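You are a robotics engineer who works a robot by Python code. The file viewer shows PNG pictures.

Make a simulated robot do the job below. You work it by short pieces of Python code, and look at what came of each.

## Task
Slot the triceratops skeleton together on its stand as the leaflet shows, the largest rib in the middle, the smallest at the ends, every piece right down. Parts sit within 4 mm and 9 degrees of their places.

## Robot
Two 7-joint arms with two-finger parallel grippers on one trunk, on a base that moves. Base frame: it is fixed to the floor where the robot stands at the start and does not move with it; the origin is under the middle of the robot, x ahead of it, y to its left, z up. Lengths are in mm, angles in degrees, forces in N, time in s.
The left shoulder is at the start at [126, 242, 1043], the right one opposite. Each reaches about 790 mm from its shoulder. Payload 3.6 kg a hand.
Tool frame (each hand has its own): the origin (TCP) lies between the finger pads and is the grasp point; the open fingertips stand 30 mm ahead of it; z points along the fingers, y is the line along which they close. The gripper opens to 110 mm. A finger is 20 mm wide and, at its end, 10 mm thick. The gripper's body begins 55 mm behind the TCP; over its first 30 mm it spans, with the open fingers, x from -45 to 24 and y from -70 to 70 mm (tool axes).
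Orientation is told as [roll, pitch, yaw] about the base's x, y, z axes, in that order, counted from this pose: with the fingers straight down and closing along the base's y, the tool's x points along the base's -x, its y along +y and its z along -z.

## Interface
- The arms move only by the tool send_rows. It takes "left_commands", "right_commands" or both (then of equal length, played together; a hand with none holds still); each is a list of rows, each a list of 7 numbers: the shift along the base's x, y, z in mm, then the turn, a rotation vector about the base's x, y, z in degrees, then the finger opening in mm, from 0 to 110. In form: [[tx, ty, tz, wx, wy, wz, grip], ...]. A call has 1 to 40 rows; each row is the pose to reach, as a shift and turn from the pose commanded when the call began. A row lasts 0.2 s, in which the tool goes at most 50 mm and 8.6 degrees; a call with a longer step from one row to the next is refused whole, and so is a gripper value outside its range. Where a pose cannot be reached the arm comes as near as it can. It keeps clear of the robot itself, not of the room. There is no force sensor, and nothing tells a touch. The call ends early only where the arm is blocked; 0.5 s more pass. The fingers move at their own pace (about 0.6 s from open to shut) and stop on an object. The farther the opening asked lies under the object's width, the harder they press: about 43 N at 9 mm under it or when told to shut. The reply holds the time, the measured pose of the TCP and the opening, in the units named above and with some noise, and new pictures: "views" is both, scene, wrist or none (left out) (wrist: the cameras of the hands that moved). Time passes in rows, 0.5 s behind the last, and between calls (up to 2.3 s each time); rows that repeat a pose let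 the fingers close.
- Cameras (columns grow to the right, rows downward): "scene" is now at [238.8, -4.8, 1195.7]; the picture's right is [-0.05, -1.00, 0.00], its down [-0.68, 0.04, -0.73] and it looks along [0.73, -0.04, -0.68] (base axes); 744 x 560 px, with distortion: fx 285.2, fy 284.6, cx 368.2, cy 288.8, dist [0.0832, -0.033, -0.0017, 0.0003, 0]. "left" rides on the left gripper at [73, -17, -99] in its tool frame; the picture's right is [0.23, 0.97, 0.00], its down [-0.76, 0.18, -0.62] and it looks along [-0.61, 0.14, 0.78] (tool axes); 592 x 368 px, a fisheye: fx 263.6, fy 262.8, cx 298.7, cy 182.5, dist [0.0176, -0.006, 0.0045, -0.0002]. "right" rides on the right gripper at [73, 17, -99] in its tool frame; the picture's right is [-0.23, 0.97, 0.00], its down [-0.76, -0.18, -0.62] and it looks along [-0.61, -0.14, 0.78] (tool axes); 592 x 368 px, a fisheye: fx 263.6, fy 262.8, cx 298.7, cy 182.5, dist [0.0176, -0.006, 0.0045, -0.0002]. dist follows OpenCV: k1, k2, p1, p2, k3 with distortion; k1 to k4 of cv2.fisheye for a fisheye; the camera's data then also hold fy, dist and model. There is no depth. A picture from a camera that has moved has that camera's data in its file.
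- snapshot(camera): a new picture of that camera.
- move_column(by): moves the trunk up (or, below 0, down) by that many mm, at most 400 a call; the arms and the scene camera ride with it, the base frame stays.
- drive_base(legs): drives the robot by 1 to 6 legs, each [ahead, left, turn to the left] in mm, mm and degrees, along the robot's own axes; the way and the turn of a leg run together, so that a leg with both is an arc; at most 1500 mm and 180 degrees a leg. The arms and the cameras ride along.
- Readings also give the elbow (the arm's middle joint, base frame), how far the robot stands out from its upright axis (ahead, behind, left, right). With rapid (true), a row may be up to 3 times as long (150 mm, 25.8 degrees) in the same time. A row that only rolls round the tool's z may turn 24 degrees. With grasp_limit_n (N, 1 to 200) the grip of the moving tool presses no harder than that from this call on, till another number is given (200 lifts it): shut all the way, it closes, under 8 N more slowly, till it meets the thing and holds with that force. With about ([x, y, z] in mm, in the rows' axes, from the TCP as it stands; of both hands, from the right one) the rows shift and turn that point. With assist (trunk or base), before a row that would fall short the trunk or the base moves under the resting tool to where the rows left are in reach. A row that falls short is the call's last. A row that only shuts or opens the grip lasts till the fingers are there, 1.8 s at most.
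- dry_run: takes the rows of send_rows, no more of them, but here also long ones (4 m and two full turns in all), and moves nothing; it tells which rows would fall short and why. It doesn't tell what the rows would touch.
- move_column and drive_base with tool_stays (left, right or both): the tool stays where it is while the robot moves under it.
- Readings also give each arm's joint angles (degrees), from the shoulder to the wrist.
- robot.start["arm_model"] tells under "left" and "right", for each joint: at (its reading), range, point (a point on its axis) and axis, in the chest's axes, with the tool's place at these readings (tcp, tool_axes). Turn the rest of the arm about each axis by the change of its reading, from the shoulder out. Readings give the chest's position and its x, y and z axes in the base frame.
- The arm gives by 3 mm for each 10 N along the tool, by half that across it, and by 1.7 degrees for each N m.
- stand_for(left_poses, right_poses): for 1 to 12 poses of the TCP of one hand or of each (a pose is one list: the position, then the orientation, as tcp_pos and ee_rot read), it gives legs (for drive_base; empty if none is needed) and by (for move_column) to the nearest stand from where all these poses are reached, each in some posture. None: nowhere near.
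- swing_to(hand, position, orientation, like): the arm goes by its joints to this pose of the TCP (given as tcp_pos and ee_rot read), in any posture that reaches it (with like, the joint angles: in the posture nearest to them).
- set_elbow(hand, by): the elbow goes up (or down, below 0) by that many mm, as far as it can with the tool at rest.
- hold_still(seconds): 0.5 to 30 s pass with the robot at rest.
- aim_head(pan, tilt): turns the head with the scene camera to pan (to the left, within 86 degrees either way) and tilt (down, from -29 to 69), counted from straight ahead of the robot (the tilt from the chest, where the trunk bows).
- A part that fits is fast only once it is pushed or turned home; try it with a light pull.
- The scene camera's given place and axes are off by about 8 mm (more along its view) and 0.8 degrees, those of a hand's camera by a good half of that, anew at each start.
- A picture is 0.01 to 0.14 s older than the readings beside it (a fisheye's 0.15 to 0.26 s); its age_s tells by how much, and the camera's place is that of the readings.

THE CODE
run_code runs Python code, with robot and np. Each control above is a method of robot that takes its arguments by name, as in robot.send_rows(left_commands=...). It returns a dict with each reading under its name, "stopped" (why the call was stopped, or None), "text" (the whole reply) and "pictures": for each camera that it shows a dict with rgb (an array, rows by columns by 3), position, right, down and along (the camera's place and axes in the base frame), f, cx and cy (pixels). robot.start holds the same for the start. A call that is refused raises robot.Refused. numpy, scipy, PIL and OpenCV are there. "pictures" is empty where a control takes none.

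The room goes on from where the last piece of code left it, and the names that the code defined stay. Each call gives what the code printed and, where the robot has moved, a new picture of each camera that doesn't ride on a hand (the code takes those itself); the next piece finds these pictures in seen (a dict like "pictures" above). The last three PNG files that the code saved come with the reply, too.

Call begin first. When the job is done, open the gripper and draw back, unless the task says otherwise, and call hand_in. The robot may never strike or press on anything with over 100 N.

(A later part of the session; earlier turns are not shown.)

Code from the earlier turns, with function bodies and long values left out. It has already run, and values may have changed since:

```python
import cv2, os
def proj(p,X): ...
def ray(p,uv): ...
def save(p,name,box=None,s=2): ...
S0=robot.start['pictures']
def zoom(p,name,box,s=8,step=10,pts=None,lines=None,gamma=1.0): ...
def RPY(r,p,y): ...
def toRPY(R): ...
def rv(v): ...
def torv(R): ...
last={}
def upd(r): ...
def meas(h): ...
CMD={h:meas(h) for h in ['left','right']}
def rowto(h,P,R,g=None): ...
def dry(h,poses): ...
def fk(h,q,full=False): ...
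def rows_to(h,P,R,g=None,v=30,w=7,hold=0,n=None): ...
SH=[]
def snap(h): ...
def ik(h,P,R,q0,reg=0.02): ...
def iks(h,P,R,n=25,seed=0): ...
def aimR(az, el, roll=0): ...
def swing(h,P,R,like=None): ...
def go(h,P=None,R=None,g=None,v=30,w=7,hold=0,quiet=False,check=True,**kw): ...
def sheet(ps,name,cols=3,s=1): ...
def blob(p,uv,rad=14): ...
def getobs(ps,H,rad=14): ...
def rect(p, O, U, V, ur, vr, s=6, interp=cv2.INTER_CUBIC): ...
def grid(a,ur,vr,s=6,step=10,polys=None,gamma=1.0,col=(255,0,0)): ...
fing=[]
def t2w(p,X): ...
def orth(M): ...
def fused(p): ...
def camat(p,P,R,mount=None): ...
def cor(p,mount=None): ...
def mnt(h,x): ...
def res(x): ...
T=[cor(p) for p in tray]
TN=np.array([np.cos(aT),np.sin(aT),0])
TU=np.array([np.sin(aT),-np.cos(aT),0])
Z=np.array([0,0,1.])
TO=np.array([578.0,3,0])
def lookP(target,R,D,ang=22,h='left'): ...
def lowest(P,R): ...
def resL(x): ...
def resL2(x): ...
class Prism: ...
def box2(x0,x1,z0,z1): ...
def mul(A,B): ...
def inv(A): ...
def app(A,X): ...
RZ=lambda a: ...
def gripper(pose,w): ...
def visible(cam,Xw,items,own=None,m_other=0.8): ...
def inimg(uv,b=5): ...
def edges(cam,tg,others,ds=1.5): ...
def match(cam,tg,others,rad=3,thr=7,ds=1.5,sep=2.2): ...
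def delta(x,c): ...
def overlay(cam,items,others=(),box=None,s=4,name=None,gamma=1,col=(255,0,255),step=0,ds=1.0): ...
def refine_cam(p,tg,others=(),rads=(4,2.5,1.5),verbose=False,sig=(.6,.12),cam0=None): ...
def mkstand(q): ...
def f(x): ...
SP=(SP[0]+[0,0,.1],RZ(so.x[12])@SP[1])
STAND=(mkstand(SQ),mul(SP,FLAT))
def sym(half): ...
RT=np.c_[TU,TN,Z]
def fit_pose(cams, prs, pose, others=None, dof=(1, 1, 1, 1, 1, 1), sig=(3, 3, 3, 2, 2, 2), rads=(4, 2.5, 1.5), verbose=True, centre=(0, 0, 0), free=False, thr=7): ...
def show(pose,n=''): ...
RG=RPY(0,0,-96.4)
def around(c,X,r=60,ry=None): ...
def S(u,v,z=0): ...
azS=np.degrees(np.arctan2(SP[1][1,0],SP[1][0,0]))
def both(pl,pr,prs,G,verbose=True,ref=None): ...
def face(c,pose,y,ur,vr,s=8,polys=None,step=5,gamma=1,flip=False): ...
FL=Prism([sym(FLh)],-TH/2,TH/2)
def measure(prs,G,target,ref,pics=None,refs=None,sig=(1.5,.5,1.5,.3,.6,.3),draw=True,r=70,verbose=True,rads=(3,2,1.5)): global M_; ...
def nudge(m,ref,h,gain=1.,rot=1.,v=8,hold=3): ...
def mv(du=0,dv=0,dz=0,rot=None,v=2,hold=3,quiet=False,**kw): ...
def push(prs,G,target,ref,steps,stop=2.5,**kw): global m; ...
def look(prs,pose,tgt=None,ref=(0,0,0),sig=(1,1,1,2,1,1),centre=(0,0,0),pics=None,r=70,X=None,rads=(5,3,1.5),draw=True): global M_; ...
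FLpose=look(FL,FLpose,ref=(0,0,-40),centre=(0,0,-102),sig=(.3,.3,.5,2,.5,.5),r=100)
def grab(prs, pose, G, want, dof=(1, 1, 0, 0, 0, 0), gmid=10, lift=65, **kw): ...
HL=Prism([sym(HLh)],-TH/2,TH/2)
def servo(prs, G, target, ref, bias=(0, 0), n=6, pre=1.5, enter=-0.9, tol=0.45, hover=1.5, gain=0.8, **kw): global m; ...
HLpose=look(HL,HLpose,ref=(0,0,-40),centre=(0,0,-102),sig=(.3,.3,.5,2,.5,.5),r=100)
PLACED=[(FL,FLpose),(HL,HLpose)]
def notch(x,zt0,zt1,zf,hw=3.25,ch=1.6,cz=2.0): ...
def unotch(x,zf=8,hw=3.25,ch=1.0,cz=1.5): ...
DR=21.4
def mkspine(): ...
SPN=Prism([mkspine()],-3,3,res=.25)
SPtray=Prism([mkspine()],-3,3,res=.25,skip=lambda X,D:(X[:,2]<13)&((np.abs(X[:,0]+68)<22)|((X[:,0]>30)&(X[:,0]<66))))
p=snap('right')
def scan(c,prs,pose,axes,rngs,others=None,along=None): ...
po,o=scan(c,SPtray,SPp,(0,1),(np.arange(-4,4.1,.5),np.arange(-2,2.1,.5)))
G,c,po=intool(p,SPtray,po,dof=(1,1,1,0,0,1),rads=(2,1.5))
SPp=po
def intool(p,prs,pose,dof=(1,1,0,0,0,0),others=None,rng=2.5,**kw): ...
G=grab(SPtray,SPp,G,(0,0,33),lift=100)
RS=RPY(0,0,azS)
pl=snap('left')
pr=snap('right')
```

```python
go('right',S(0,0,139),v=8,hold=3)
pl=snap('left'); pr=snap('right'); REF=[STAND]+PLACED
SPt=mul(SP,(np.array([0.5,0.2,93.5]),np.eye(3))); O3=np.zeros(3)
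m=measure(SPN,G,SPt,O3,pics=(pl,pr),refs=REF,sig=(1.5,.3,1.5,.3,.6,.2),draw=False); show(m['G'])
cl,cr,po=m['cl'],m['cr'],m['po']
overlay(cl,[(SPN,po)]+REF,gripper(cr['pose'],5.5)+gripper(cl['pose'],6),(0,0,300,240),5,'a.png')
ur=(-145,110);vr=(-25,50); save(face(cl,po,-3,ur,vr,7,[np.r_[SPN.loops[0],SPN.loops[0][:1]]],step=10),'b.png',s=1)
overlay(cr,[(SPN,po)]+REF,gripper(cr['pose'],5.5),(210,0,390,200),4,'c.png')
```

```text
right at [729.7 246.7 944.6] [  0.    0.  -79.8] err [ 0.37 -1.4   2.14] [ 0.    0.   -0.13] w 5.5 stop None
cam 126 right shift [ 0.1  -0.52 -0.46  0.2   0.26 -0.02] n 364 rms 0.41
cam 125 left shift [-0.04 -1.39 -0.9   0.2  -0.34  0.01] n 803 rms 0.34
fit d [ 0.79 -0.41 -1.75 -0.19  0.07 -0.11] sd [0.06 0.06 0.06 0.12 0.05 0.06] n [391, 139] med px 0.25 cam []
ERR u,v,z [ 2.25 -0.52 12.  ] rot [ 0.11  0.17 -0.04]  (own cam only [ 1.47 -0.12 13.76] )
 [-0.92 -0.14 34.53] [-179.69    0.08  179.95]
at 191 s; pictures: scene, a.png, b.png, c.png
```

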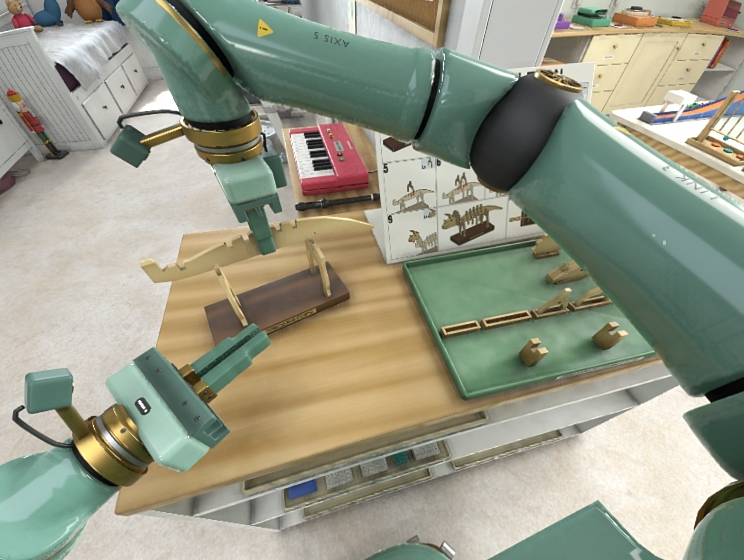

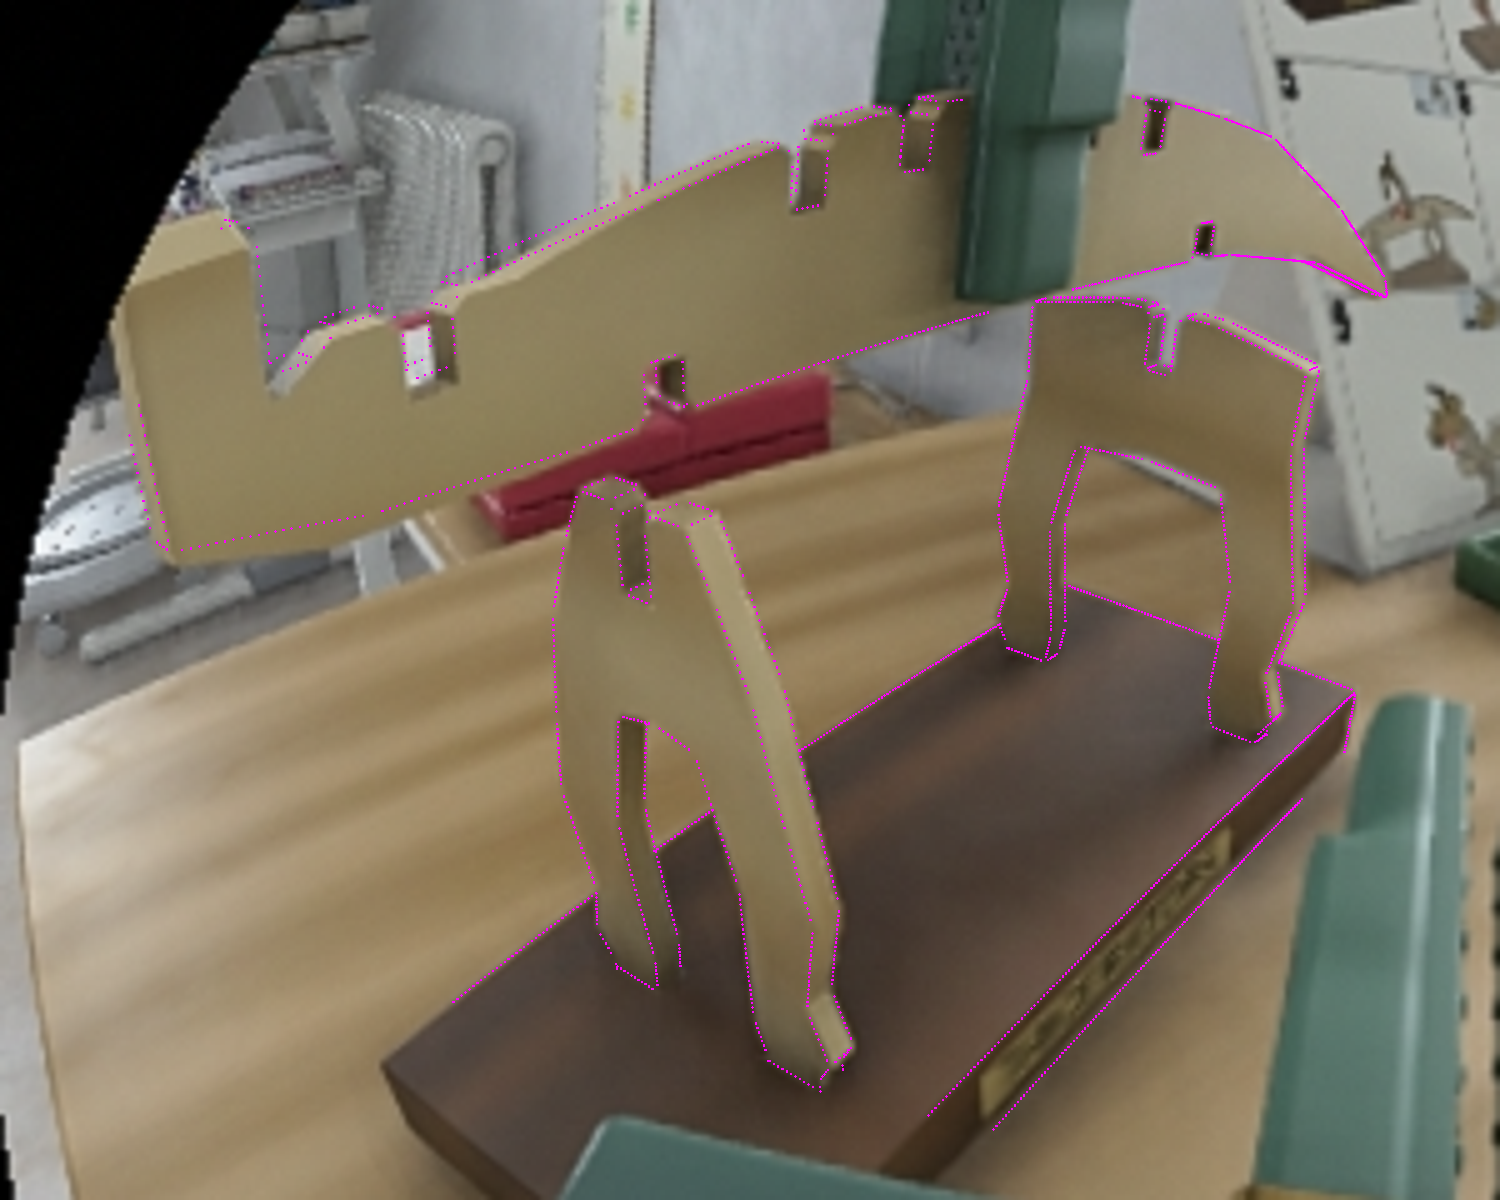

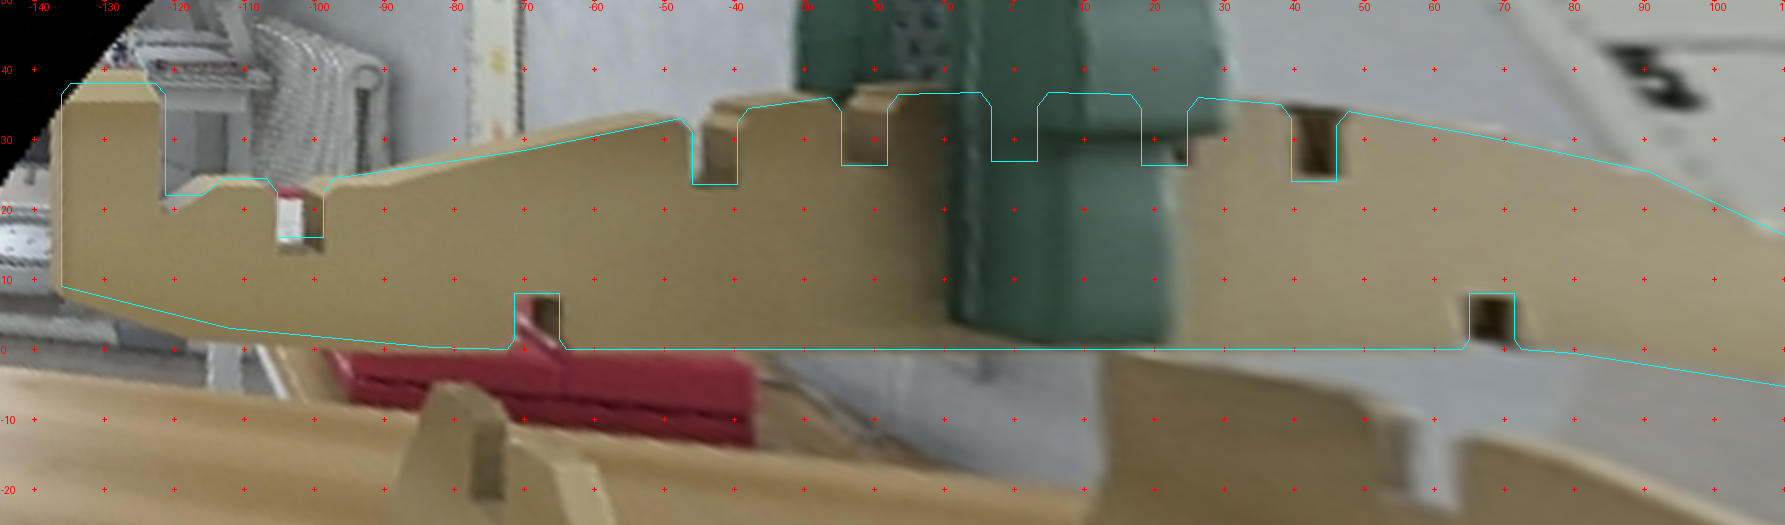

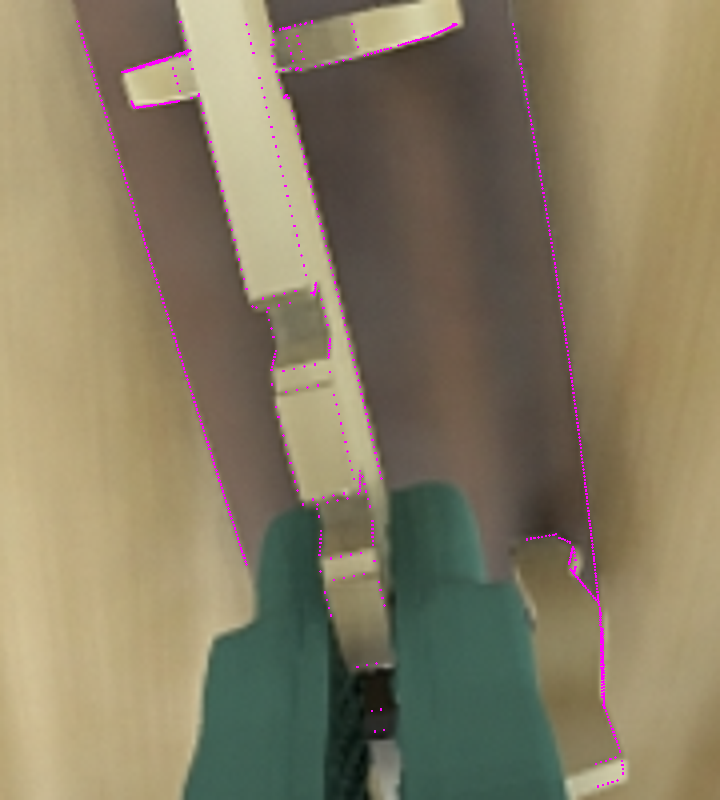

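```python
def mkspine():
    return ([(-136,36),(-134.5,38.3),(-123.5,38.3),(-122,36),(-122,19.3),(-114,23)]+notch(-102,23,23,13.7)+[(-89,23)]
     +notch(-2*DR,32.8,34.3,23.6)+notch(-DR,36,36.5,26.3)+notch(0,36.7,36.7,26.8)+notch(DR,36.5,36,26.3)+notch(2*DR,35,34,24)
     +[(67,30.5),(90.5,25.5),(132,6),(170.5,-17),(175,-23.5),(124.5,-7.5),(80,-.3)]+unotch(68.2,ch=1.5,cz=2)+unotch(-68.2,ch=1.5,cz=2)+[(-110,0),(-136,7.5)])
SPN=Prism([mkspine()],-3,3,res=.25); G=m['G']
kw=dict(refs=REF,sig=(1.5,.3,1.5,.3,.6,.2),r=100)
m=measure(SPN,G,SPt,O3,pics=(pl,pr),draw=False,**kw); G=m['G']; show(G)
nudge(m,O3,2.5,v=4,rot=0); m=measure(SPN,G,SPt,O3,**kw); show(m['G'])
```

```text
cam 126 right shift [ 0.1  -0.52 -0.46  0.2   0.26 -0.02] n 364 rms 0.41
cam 125 left shift [-0.05 -1.39 -0.9   0.2  -0.34  0.01] n 803 rms 0.33
fit d [-0.07 -0.   -0.09  0.03 -0.09  0.03] sd [0.06 0.06 0.07 0.12 0.04 0.06] n [438, 144] med px 0.29 cam []
ERR u,v,z [ 2.18 -0.52 11.91] rot [ 0.14  0.07 -0.01]  (own cam only [ 2.25 -0.52 12.  ] )
 [-0.85 -0.14 34.62] [-179.66    0.17  179.92]
right at [729.2 249.8 934.1] [  0.    0.  -79.8] err [-0.25 -0.54  1.05] [ 0.    0.   -0.13] w 5.5 stop None
cam 128 right shift [ 0.1  -1.19 -0.19  0.23  0.26  0.07] n 337 rms 0.38
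cam 127 left shift [-0.1  -1.52 -0.76  0.21 -0.36 -0.02] n 788 rms 0.33
fit d [-0.02 -0.01 -0.19 -0.    0.14  0.01] sd [0.05 0.06 0.07 0.12 0.05 0.06] n [470, 148] med px 0.33 cam []
ERR u,v,z [-0.31 -0.12  2.23] rot [0.14 0.25 0.05]  (own cam only [-0.28 -0.11  2.43] )
 [-0.82 -0.15 34.82] [-179.67    0.03  179.9 ]
at 192 s; pictures: scene, a.png
```

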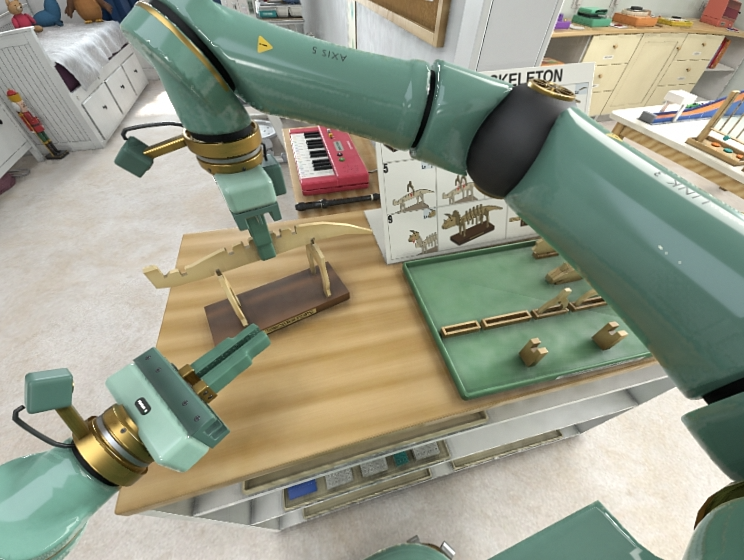

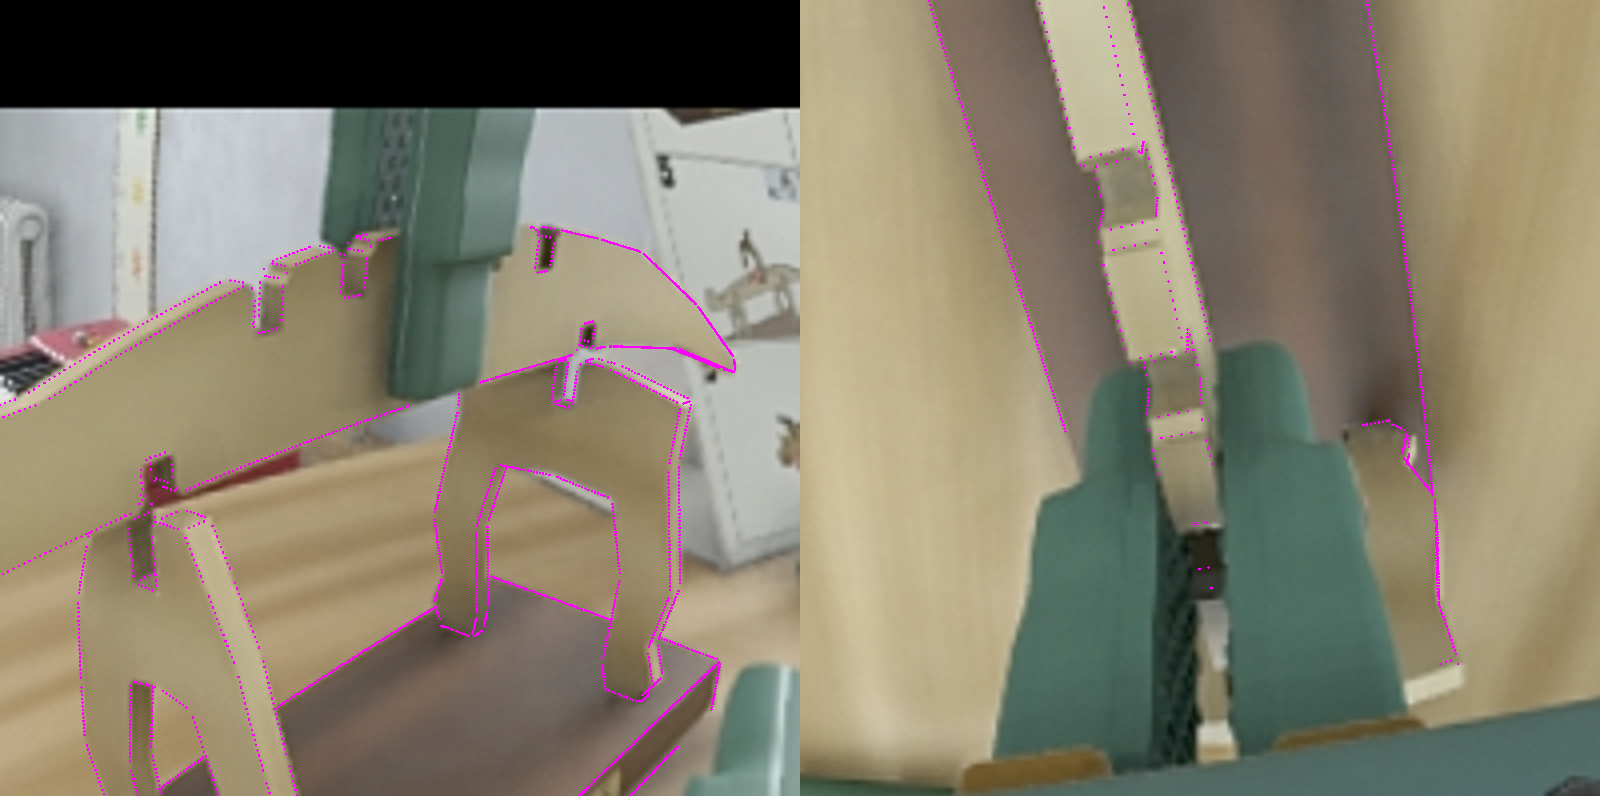

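```python
def descend(prs,G,target,ref,hs,bias=(0,0),gain=.7,stop=2.0,**kw):
    global m
    for h in hs:
        e=m['e']; mv((bias[0]-e[0])*gain,(bias[1]-e[1])*gain,h-e[2],v=3,hold=2,quiet=True); m=measure(prs,G,target,ref,verbose=False,**kw)
        if m['e'][2]-h>stop: print('held up by',m['e'][2]-h); return False
    return True
descend(SPN,G,SPt,O3,[-5,-11,-16,-20],**kw)
```

```text
ERR u,v,z [ 0.22  1.38 -5.31] rot [ 0.11  0.39 -0.05]  (own cam only [ 0.23  1.43 -4.77] )
ERR u,v,z [ -0.42  -0.13 -10.75] rot [ 0.13  0.43 -0.  ]  (own cam only [ -0.31  -0.16 -10.52] )
ERR u,v,z [ -0.07  -0.32 -15.53] rot [0.06 0.42 0.06]  (own cam only [  0.03  -0.36 -15.25] )
ERR u,v,z [ -0.11  -0.43 -20.24] rot [-0.02  0.34  0.04]  (own cam only [ -0.04  -0.46 -19.88] )
at 196 s; pictures: scene, a.png
```

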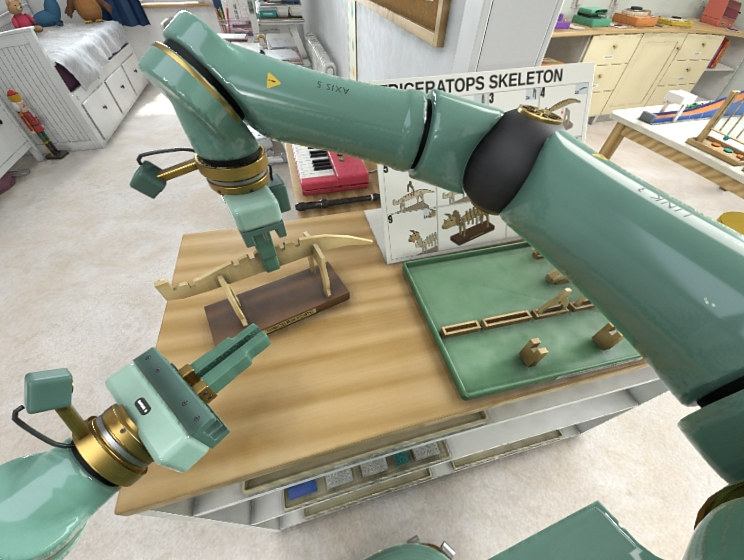

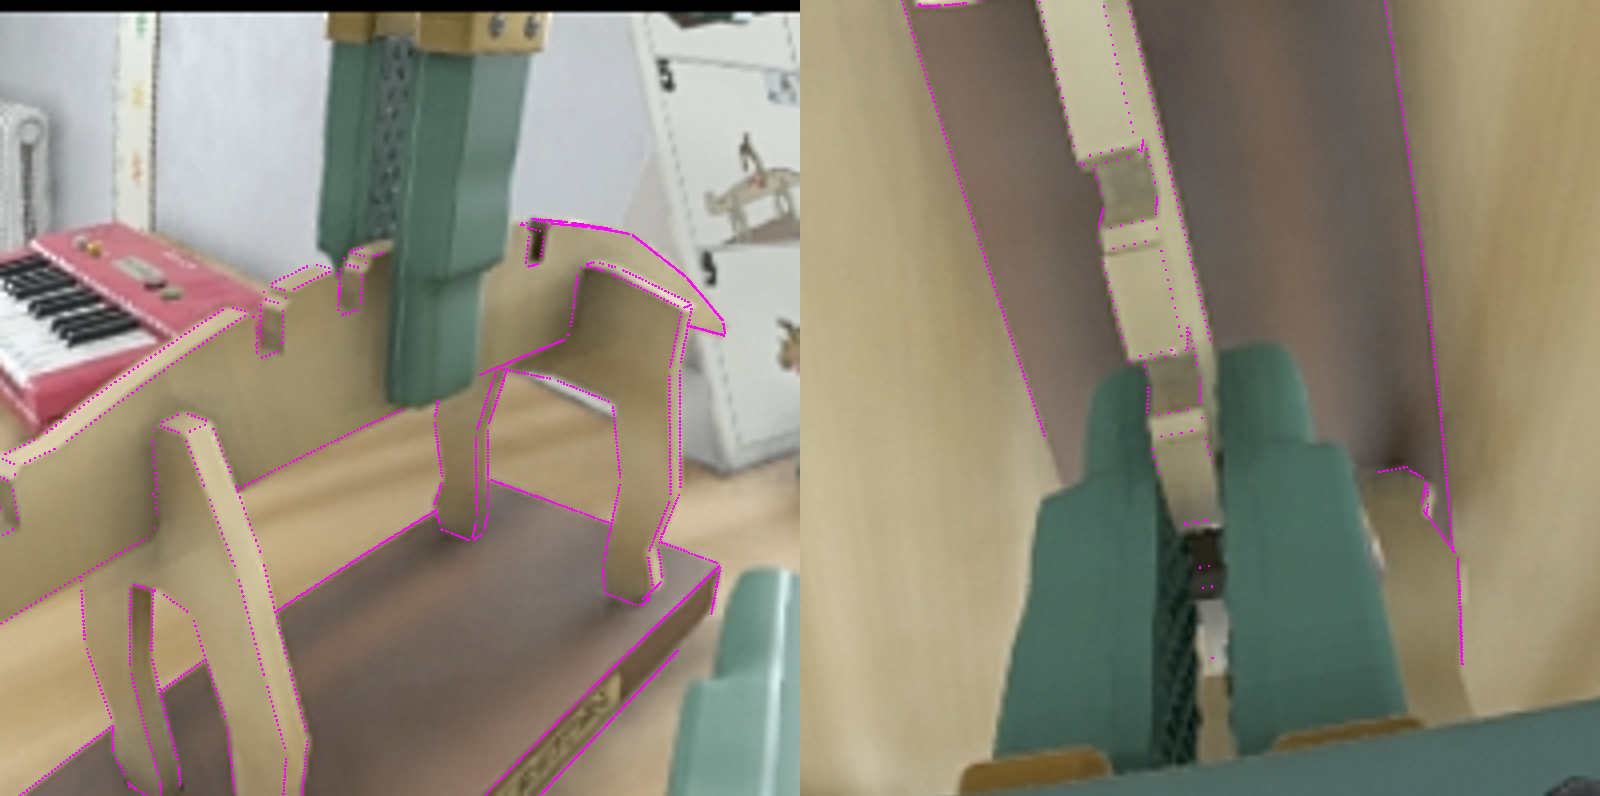

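```python
m=push(SPN,G,SPt,O3,[3,3],stop=9,**kw)
```

```text
right at [728.1 247.4 909.3] [  0.3  -0.1 -79.7] err [-0.87 -2.44  1.9 ] [-0.04 -0.31 -0.03] w 5.5 stop None
ERR u,v,z [  0.19  -0.39 -20.95] rot [0.1  0.16 0.08]  (own cam only [  0.09  -0.42 -20.5 ] )
   lag 2.3
right at [728.  249.7 910.4] [  0.4  -0.1 -79.7] err [-0.97 -0.14  6.  ] [-0.03 -0.41 -0.03] w 5.5 stop None
ERR u,v,z [ -0.04  -0.23 -21.03] rot [0.21 0.37 0.1 ]  (own cam only [  0.12  -0.3  -20.74] )
   lag 5.2
at 197 s; pictures: scene, a.png
```

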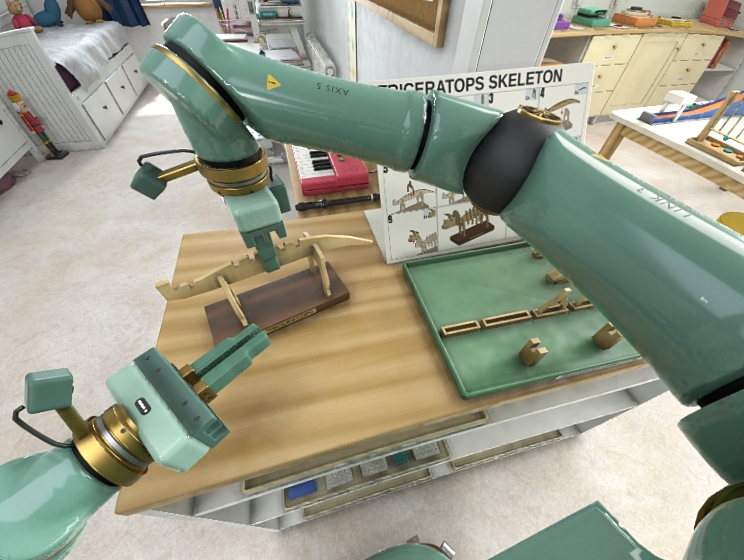

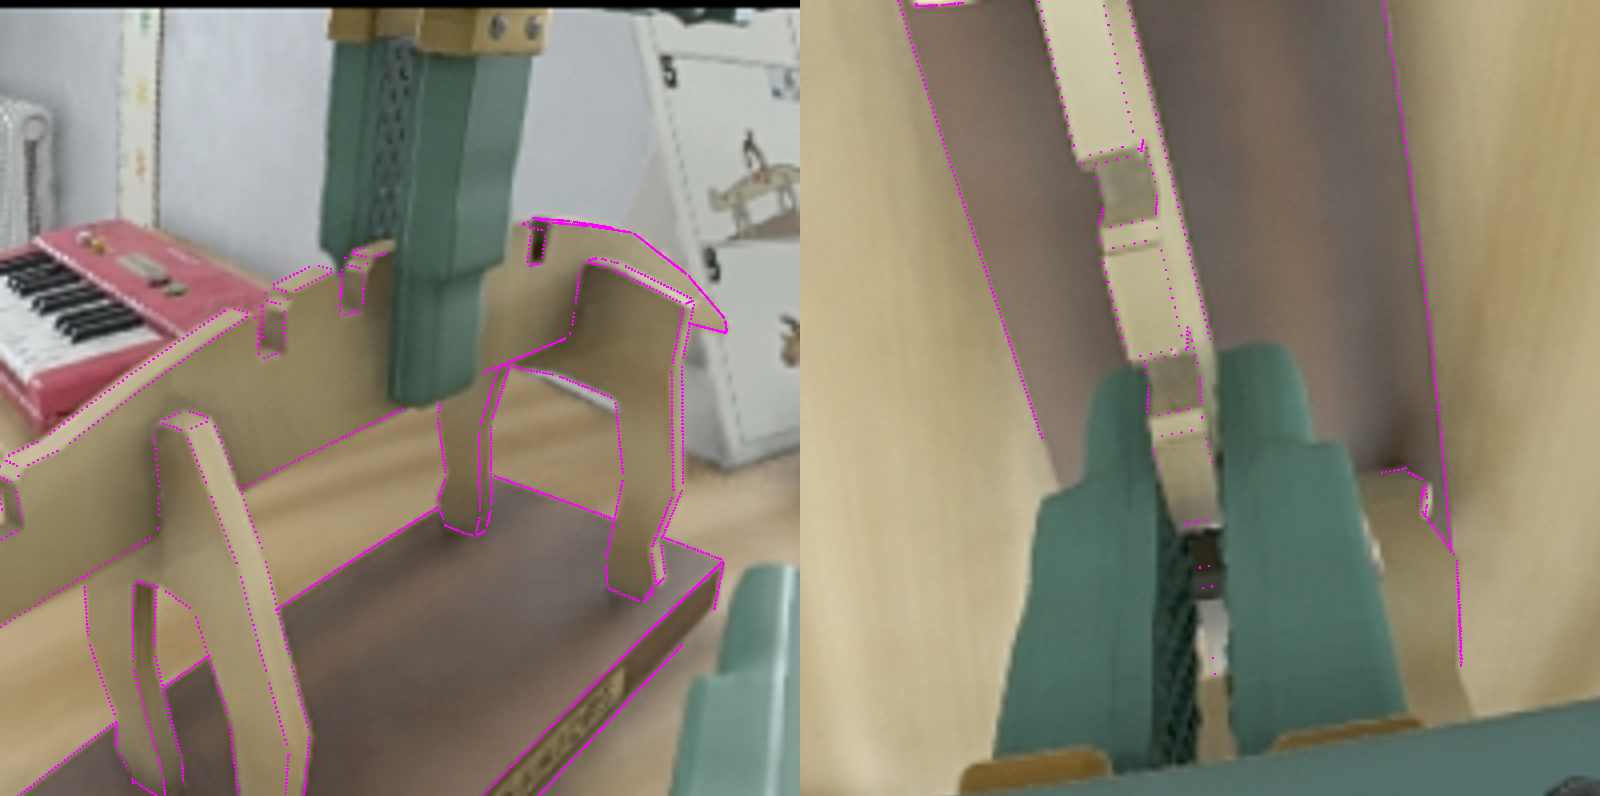

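```python
SPpose=m['po']
mv(dz=4.8,hold=1,quiet=True); go('right',g=14,hold=2,check=False,quiet=True); go('right',g=30,hold=1,check=False,quiet=True); mv(dz=55,v=10)
SPpose=look(SPN,SPpose,ref=(0,0,10),sig=(.5,.5,.5,1,.3,.3),r=130,rads=(2.5,1.5)); PLACED=[(FL,FLpose),(HL,HLpose),(SPN,SPpose)]; REF=[STAND]+PLACED
ur=(140,380);vr=(785,870)
R0s=dict(S0['right']); R0s.update(cam='right',tcp=(np.array(robot.start['right_tcp_pos']),RPY(0,0,0)),w=110); R0c=cor(R0s)
ims=[grid(rect(k,TO,TU,Z,ur,vr,6),ur,vr,6) for k in (T[2],T[3],R0c)]+[grid(rect(T[i],TO+6*TN,TU,Z,ur,vr,6),ur,vr,6) for i in (5,)]
sheet(ims,'b.png',cols=1)
```

```text
right at [728.6 249.4 965.9] [ -0.1  -0.1 -79.7] err [-0.37 -0.44  1.7 ] [-0.12  0.08 -0.03] w 29.7 stop None
cam 141 left shift [-0.55  0.    0.57  0.14 -0.13 -0.04] n 232 rms 0.13
cam 142 right shift [-0.19  0.42  0.01  0.22  0.06 -0.09] n 194 rms 0.28
fit d [-1.86 -0.34  1.13 -0.09 -0.17 -0.17] sd [0.05 0.07 0.07 0.14 0.04 0.04] n [475, 262] med px 0.21 cam []
in stand [-1.4  -0.38 73.62] [ 0.12  0.2  -0.07]
at 202 s; pictures: scene, a.png
```

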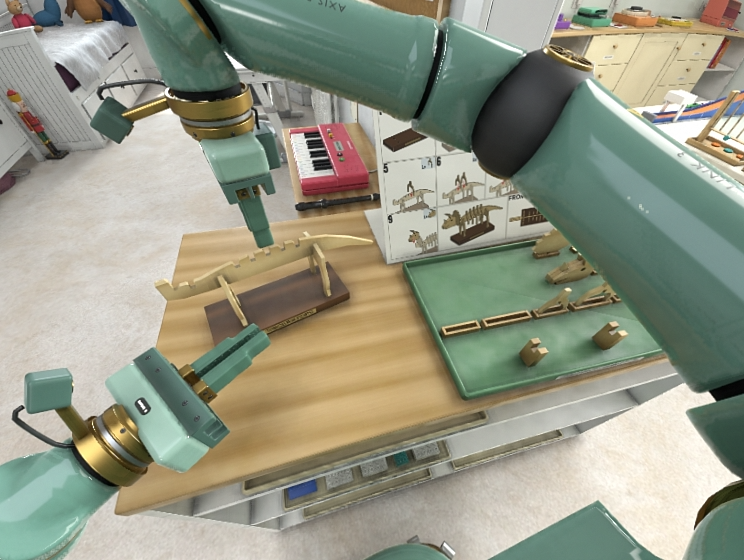

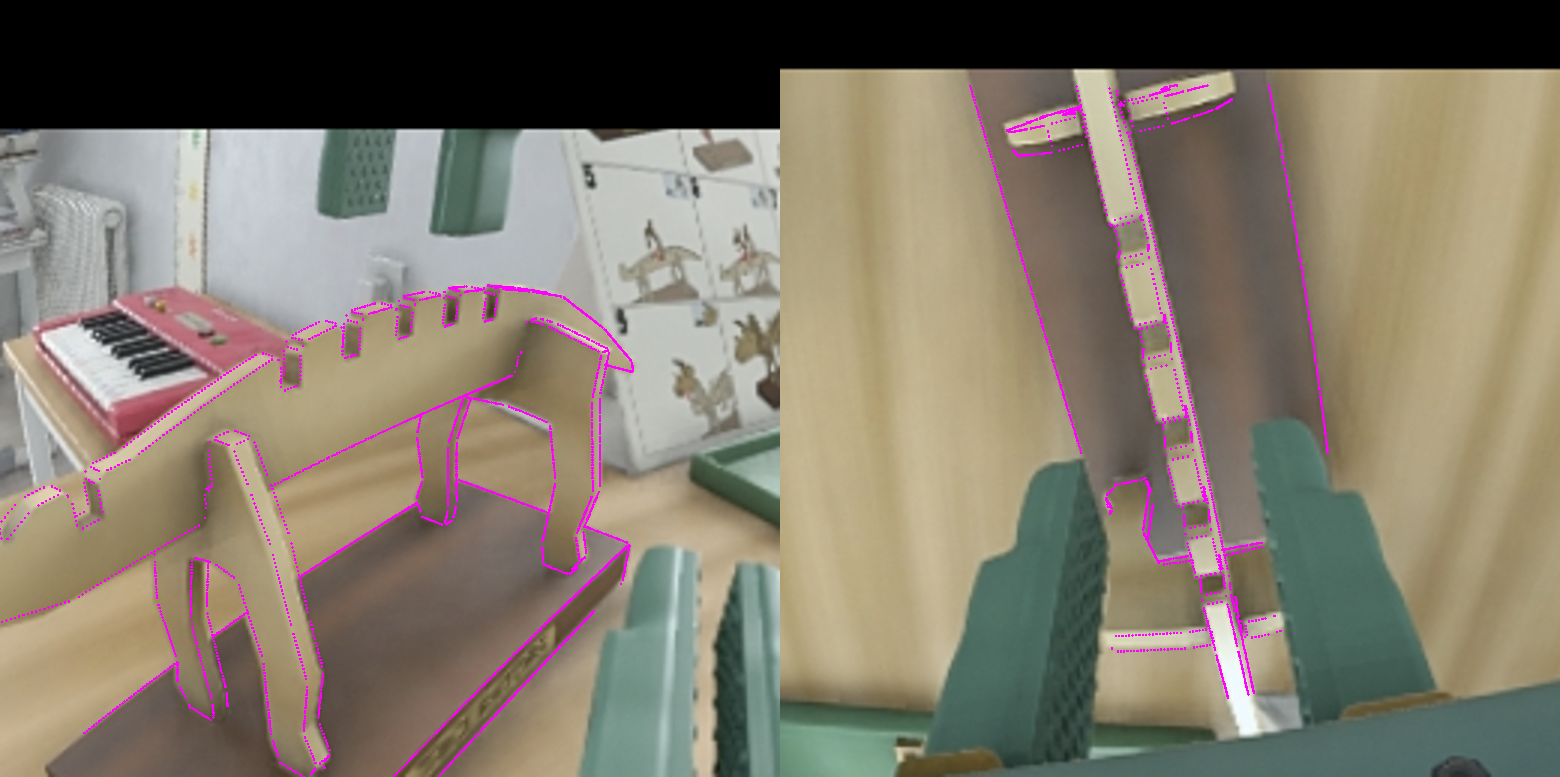

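```python
pl,pr=SH[141],SH[142]; SPpose=m['po']; PLACED=[(FL,FLpose),(HL,HLpose),(SPN,SPpose)]; REF=[STAND]+PLACED
gl=gripper(cor(pl)['pose'],pl['w']); gr=gripper(cor(pr)['pose'],pr['w'])
cl=refine_cam(pl,REF,gr,verbose=True); cr=refine_cam(pr,REF,gl,verbose=True)
for it in PLACED:
    po=fit_pose([cl,cr],it[0],it[1],others=[o for o in REF if o is not it]+gl+gr,sig=(1,1,1,1,1,1),rads=(2,1.5)); show(mul(inv(SP),po))
sheet([overlay(c,REF,gl+gr,around(c,S(0,0,70),130),3,gamma=.8) for c in(cl,cr)],'a.png',cols=2)
sheet(ims[:3],'b.png',cols=1)
```

```text
cam 141 left shift [ 0.54 -2.09 -1.07  0.31 -0.32  0.  ] n 1209 rms 0.4
cam 142 right shift [ 0.71 -1.78 -1.5  -0.01  0.23  0.1 ] n 592 rms 0.37
fit d [ 0.16  0.14  0.   -0.29  0.02 -0.04] sd [0.14 0.08 0.14 0.18 0.25 0.15] n [256, 61] med px 0.15 cam []
 [-67.41   0.27  93.73] [ 0.29  0.38 90.22]
fit d [-0.16 -0.16 -0.14 -0.15 -0.4   0.19] sd [0.19 0.24 0.25 0.28 0.2  0.27] n [198, 86] med px 0.15 cam []
 [68.91  0.26 93.27] [ 0.25  0.   90.33]
fit d [ 0.05 -0.13  0.05 -0.28 -0.02 -0.01] sd [0.05 0.06 0.06 0.12 0.04 0.04] n [482, 275] med px 0.18 cam []
 [ 0.51 -0.16 72.53] [-0.07  0.35  0.09]
at 202 s; pictures: a.png, b.png
```

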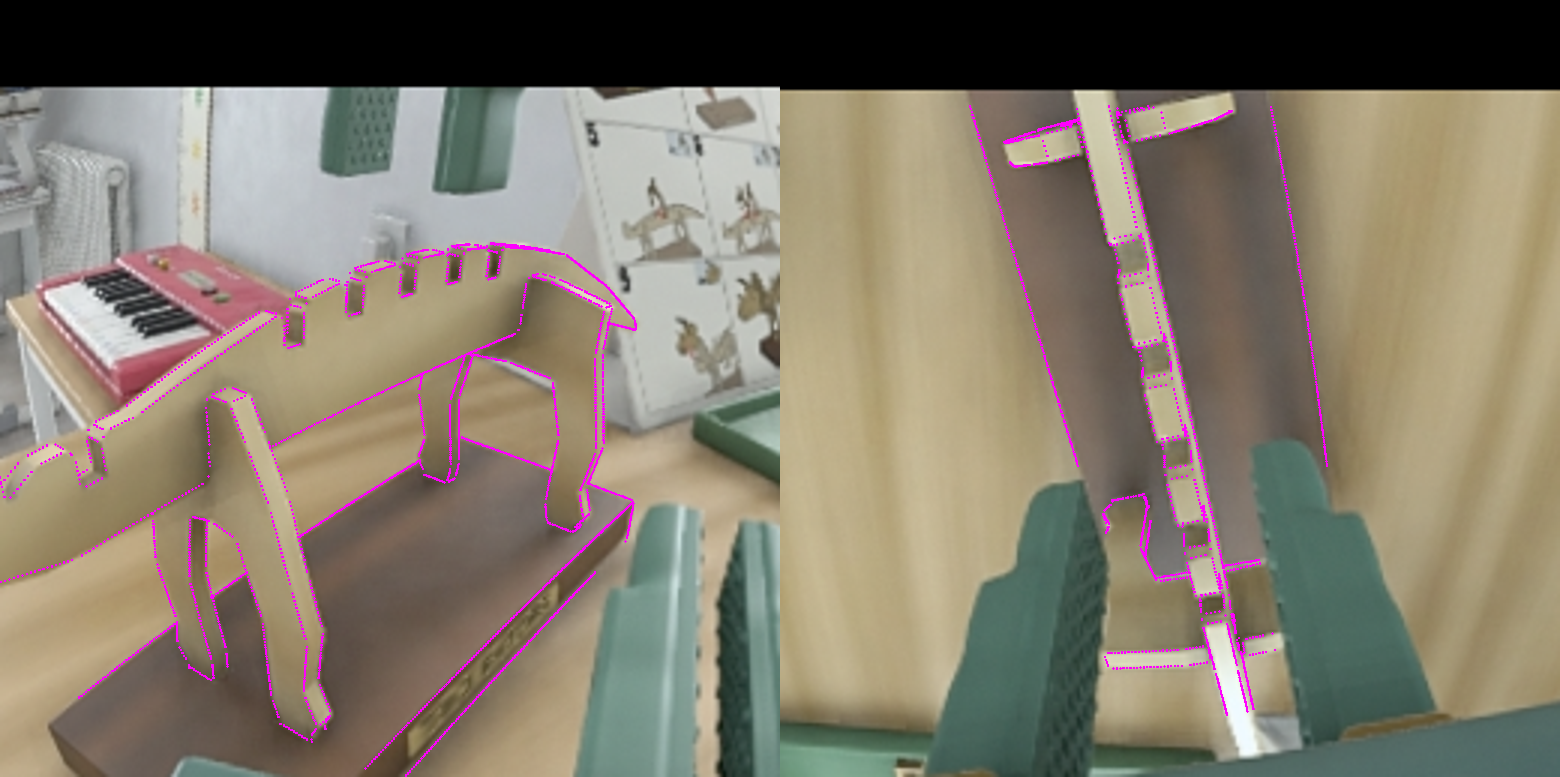

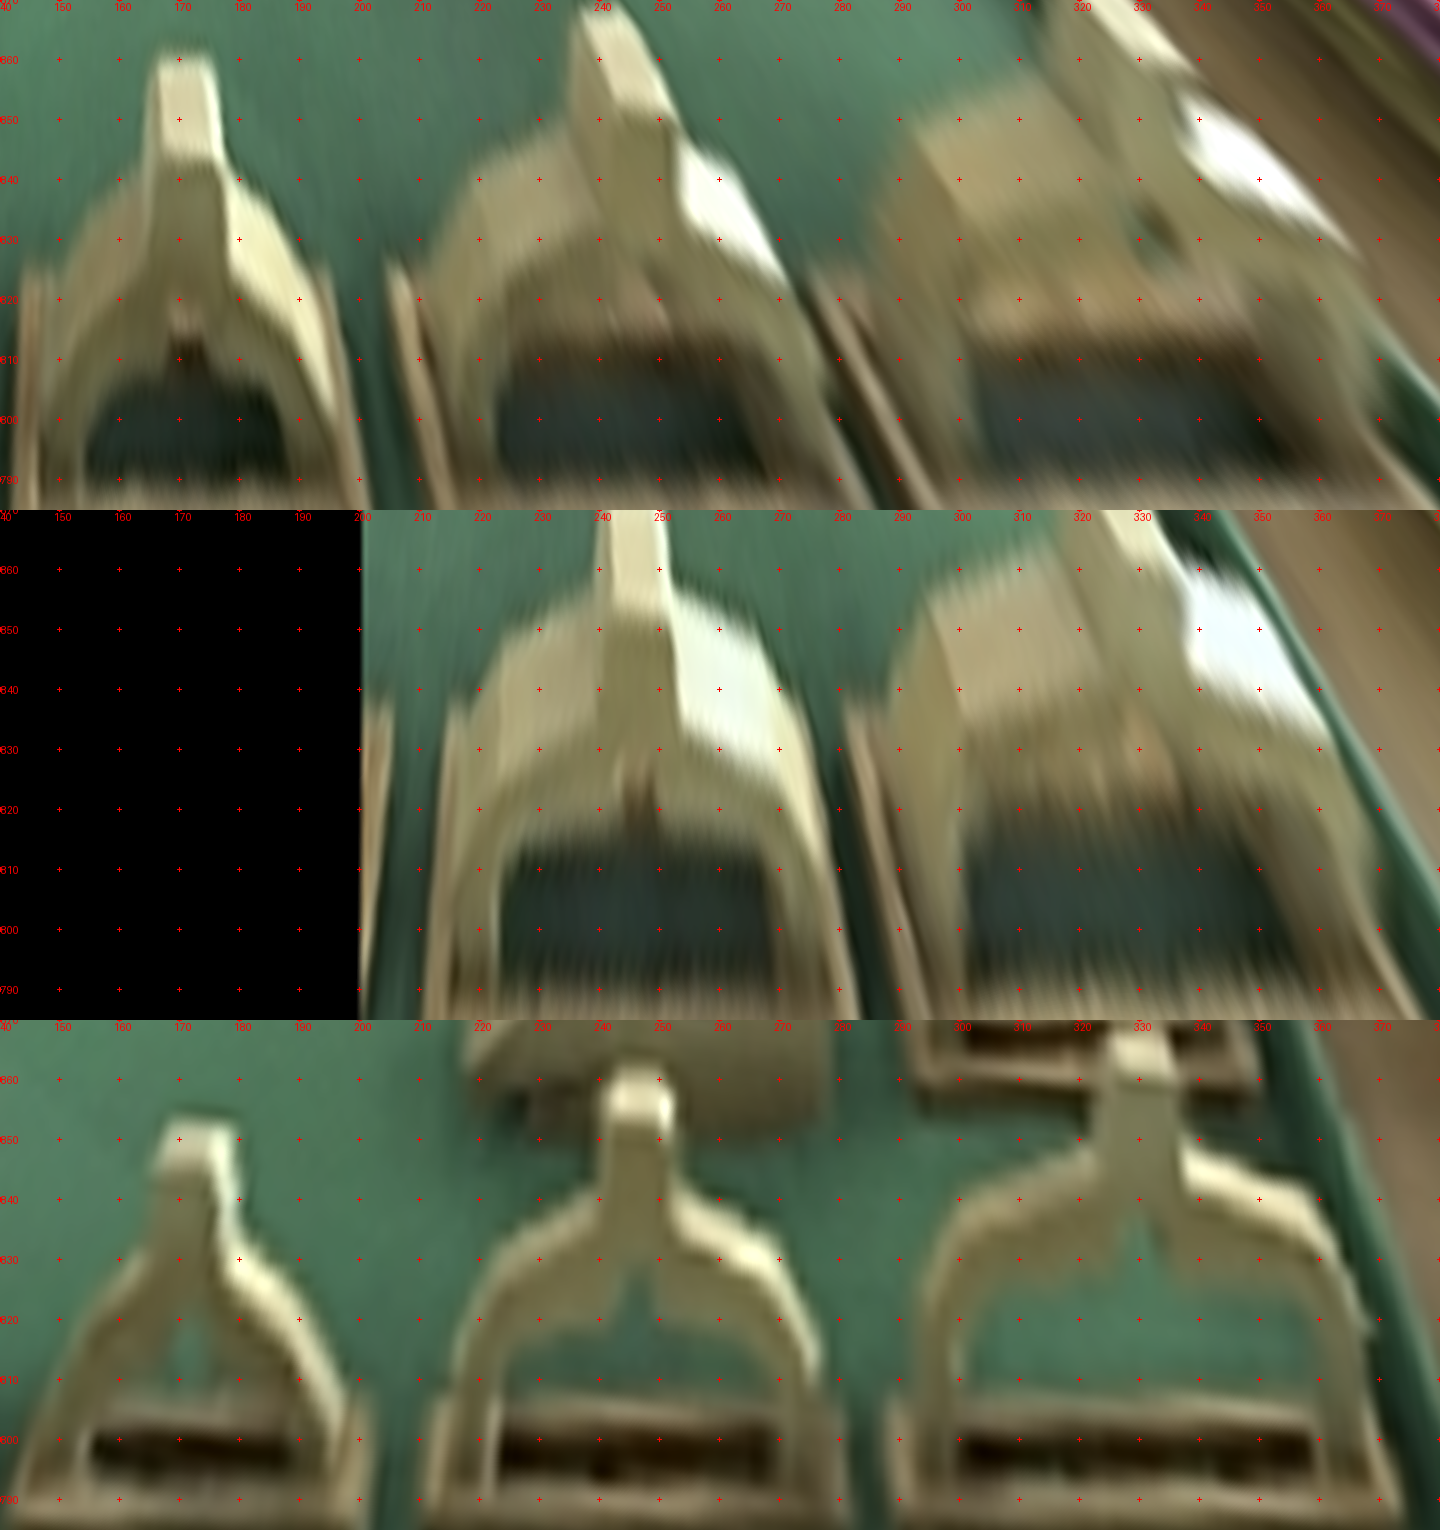

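```python
c0=camat(fing[4],np.zeros(3),np.eye(3))
for uv in [(333.5,144.3),(341,145),(326,121),(271.5,156),(261,159.5)]:
    d=ray(c0,uv)[0]; print(uv,c0['position']+d*(9.69-c0['position'][0])/d[0])
def mkrib(k):
    o={'L':[(29,-26),(36,-38),(38,-62),(37,-76),(31,-76),(30,-50),(24,-36.5)],'M':[(22.5,-26.5),(29,-38),(31.5,-56),(31,-67),(25,-67),(23.5,-48),(18,-36.5)],'S':[(16,-27),(22,-38),(25,-50),(25,-58),(19,-58),(17,-46),(12,-36.5)]}[k]
    return sym([(4.2,0),(5.2,-1.5),(7,-19)]+o+[(5,-34),(3.25,-32),(3.25,-24)])
def ribs(k,poly=None):
    poly=poly or mkrib(k); zb=min(z for x,z in poly)
    return Prism([poly],-3,3),Prism([poly],-3,3,skip=lambda X,D:X[:,2]<zb+17)
RL,RLt=ribs('L'); RM,RMt=ribs('M'); RSm,RSt=ribs('S')
RLp=(TO+330*TU+2.7*TN+860*Z,RT)
go('right',S(0,-10,190),quiet=True); go('right',[600,-50,990],RPY(0,0,-90),quiet=True); go('right',RLp[0]+[0,0,90],RG,quiet=True)
go('right',RLp[0]+[0,0,48],RG,hold=3); p=snap('right'); c=cor(p); print(last['right_joint angles'])
RLp=fit_pose([T[2],T[3],T[4],T[5],R0c,c],RLt,RLp,free=True,sig=(3,3,3,.5,.5,.5)); show(RLp)
G,c,po=intool(p,RLt,RLp)
sheet([overlay(k,[(RL,q)],gripper(k['pose'],k['w']),around(k,app(RLp,[0,0,-30]),60),6) for k,q in ((T[3],RLp),(c,po))],'a.png',cols=2); save(p,'b.png')
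```

```text
(333.5, 144.3) [ 9.69 15.25  2.08]
(341, 145) [ 9.69 18.47  0.36]
(326, 121) [ 9.69 14.11 27.18]
(271.5, 156) [  9.69 -13.77   1.99]
(261, 159.5) [  9.69 -18.76   0.74]
right at [ 541.8 -325.3  911. ] [  0.   -0.1 -96.4] err [-2.1  -0.06  3.  ] [-0.1   0.01  0.  ] w 29.7 stop None
[113.1, 101.8, -83.9, 102.2, -133.9, 127.0, -128.1]
fit d [ 1.48 -0.33  1.8   0.18  0.87  0.12] sd [0.37 0.35 0.53 0.15 0.22 0.11] n [182, 177, 208, 57, 166, 80] med px 0.16 cam [ 0.29 -0.    0.01 -0.07  0.02 -0.1  -1.66 -0.24  0.03 -1.26  0.02  0.01  0.16 -0.02  0.09 -0.64  0.36 -0.05]
 [ 543.4  -326.67  861.8 ] [  0.18   0.87 -96.28]
fit d [-0.14 -0.32  0.    0.    0.    0.  ] sd [0.16 0.07 0.   0.   0.   0.  ] n [80] med px 0.12 cam []
in tool [-1.43  1.46 49.07] [-179.85   -0.95  179.8 ]
at 209 s; pictures: scene, a.png, b.png
```

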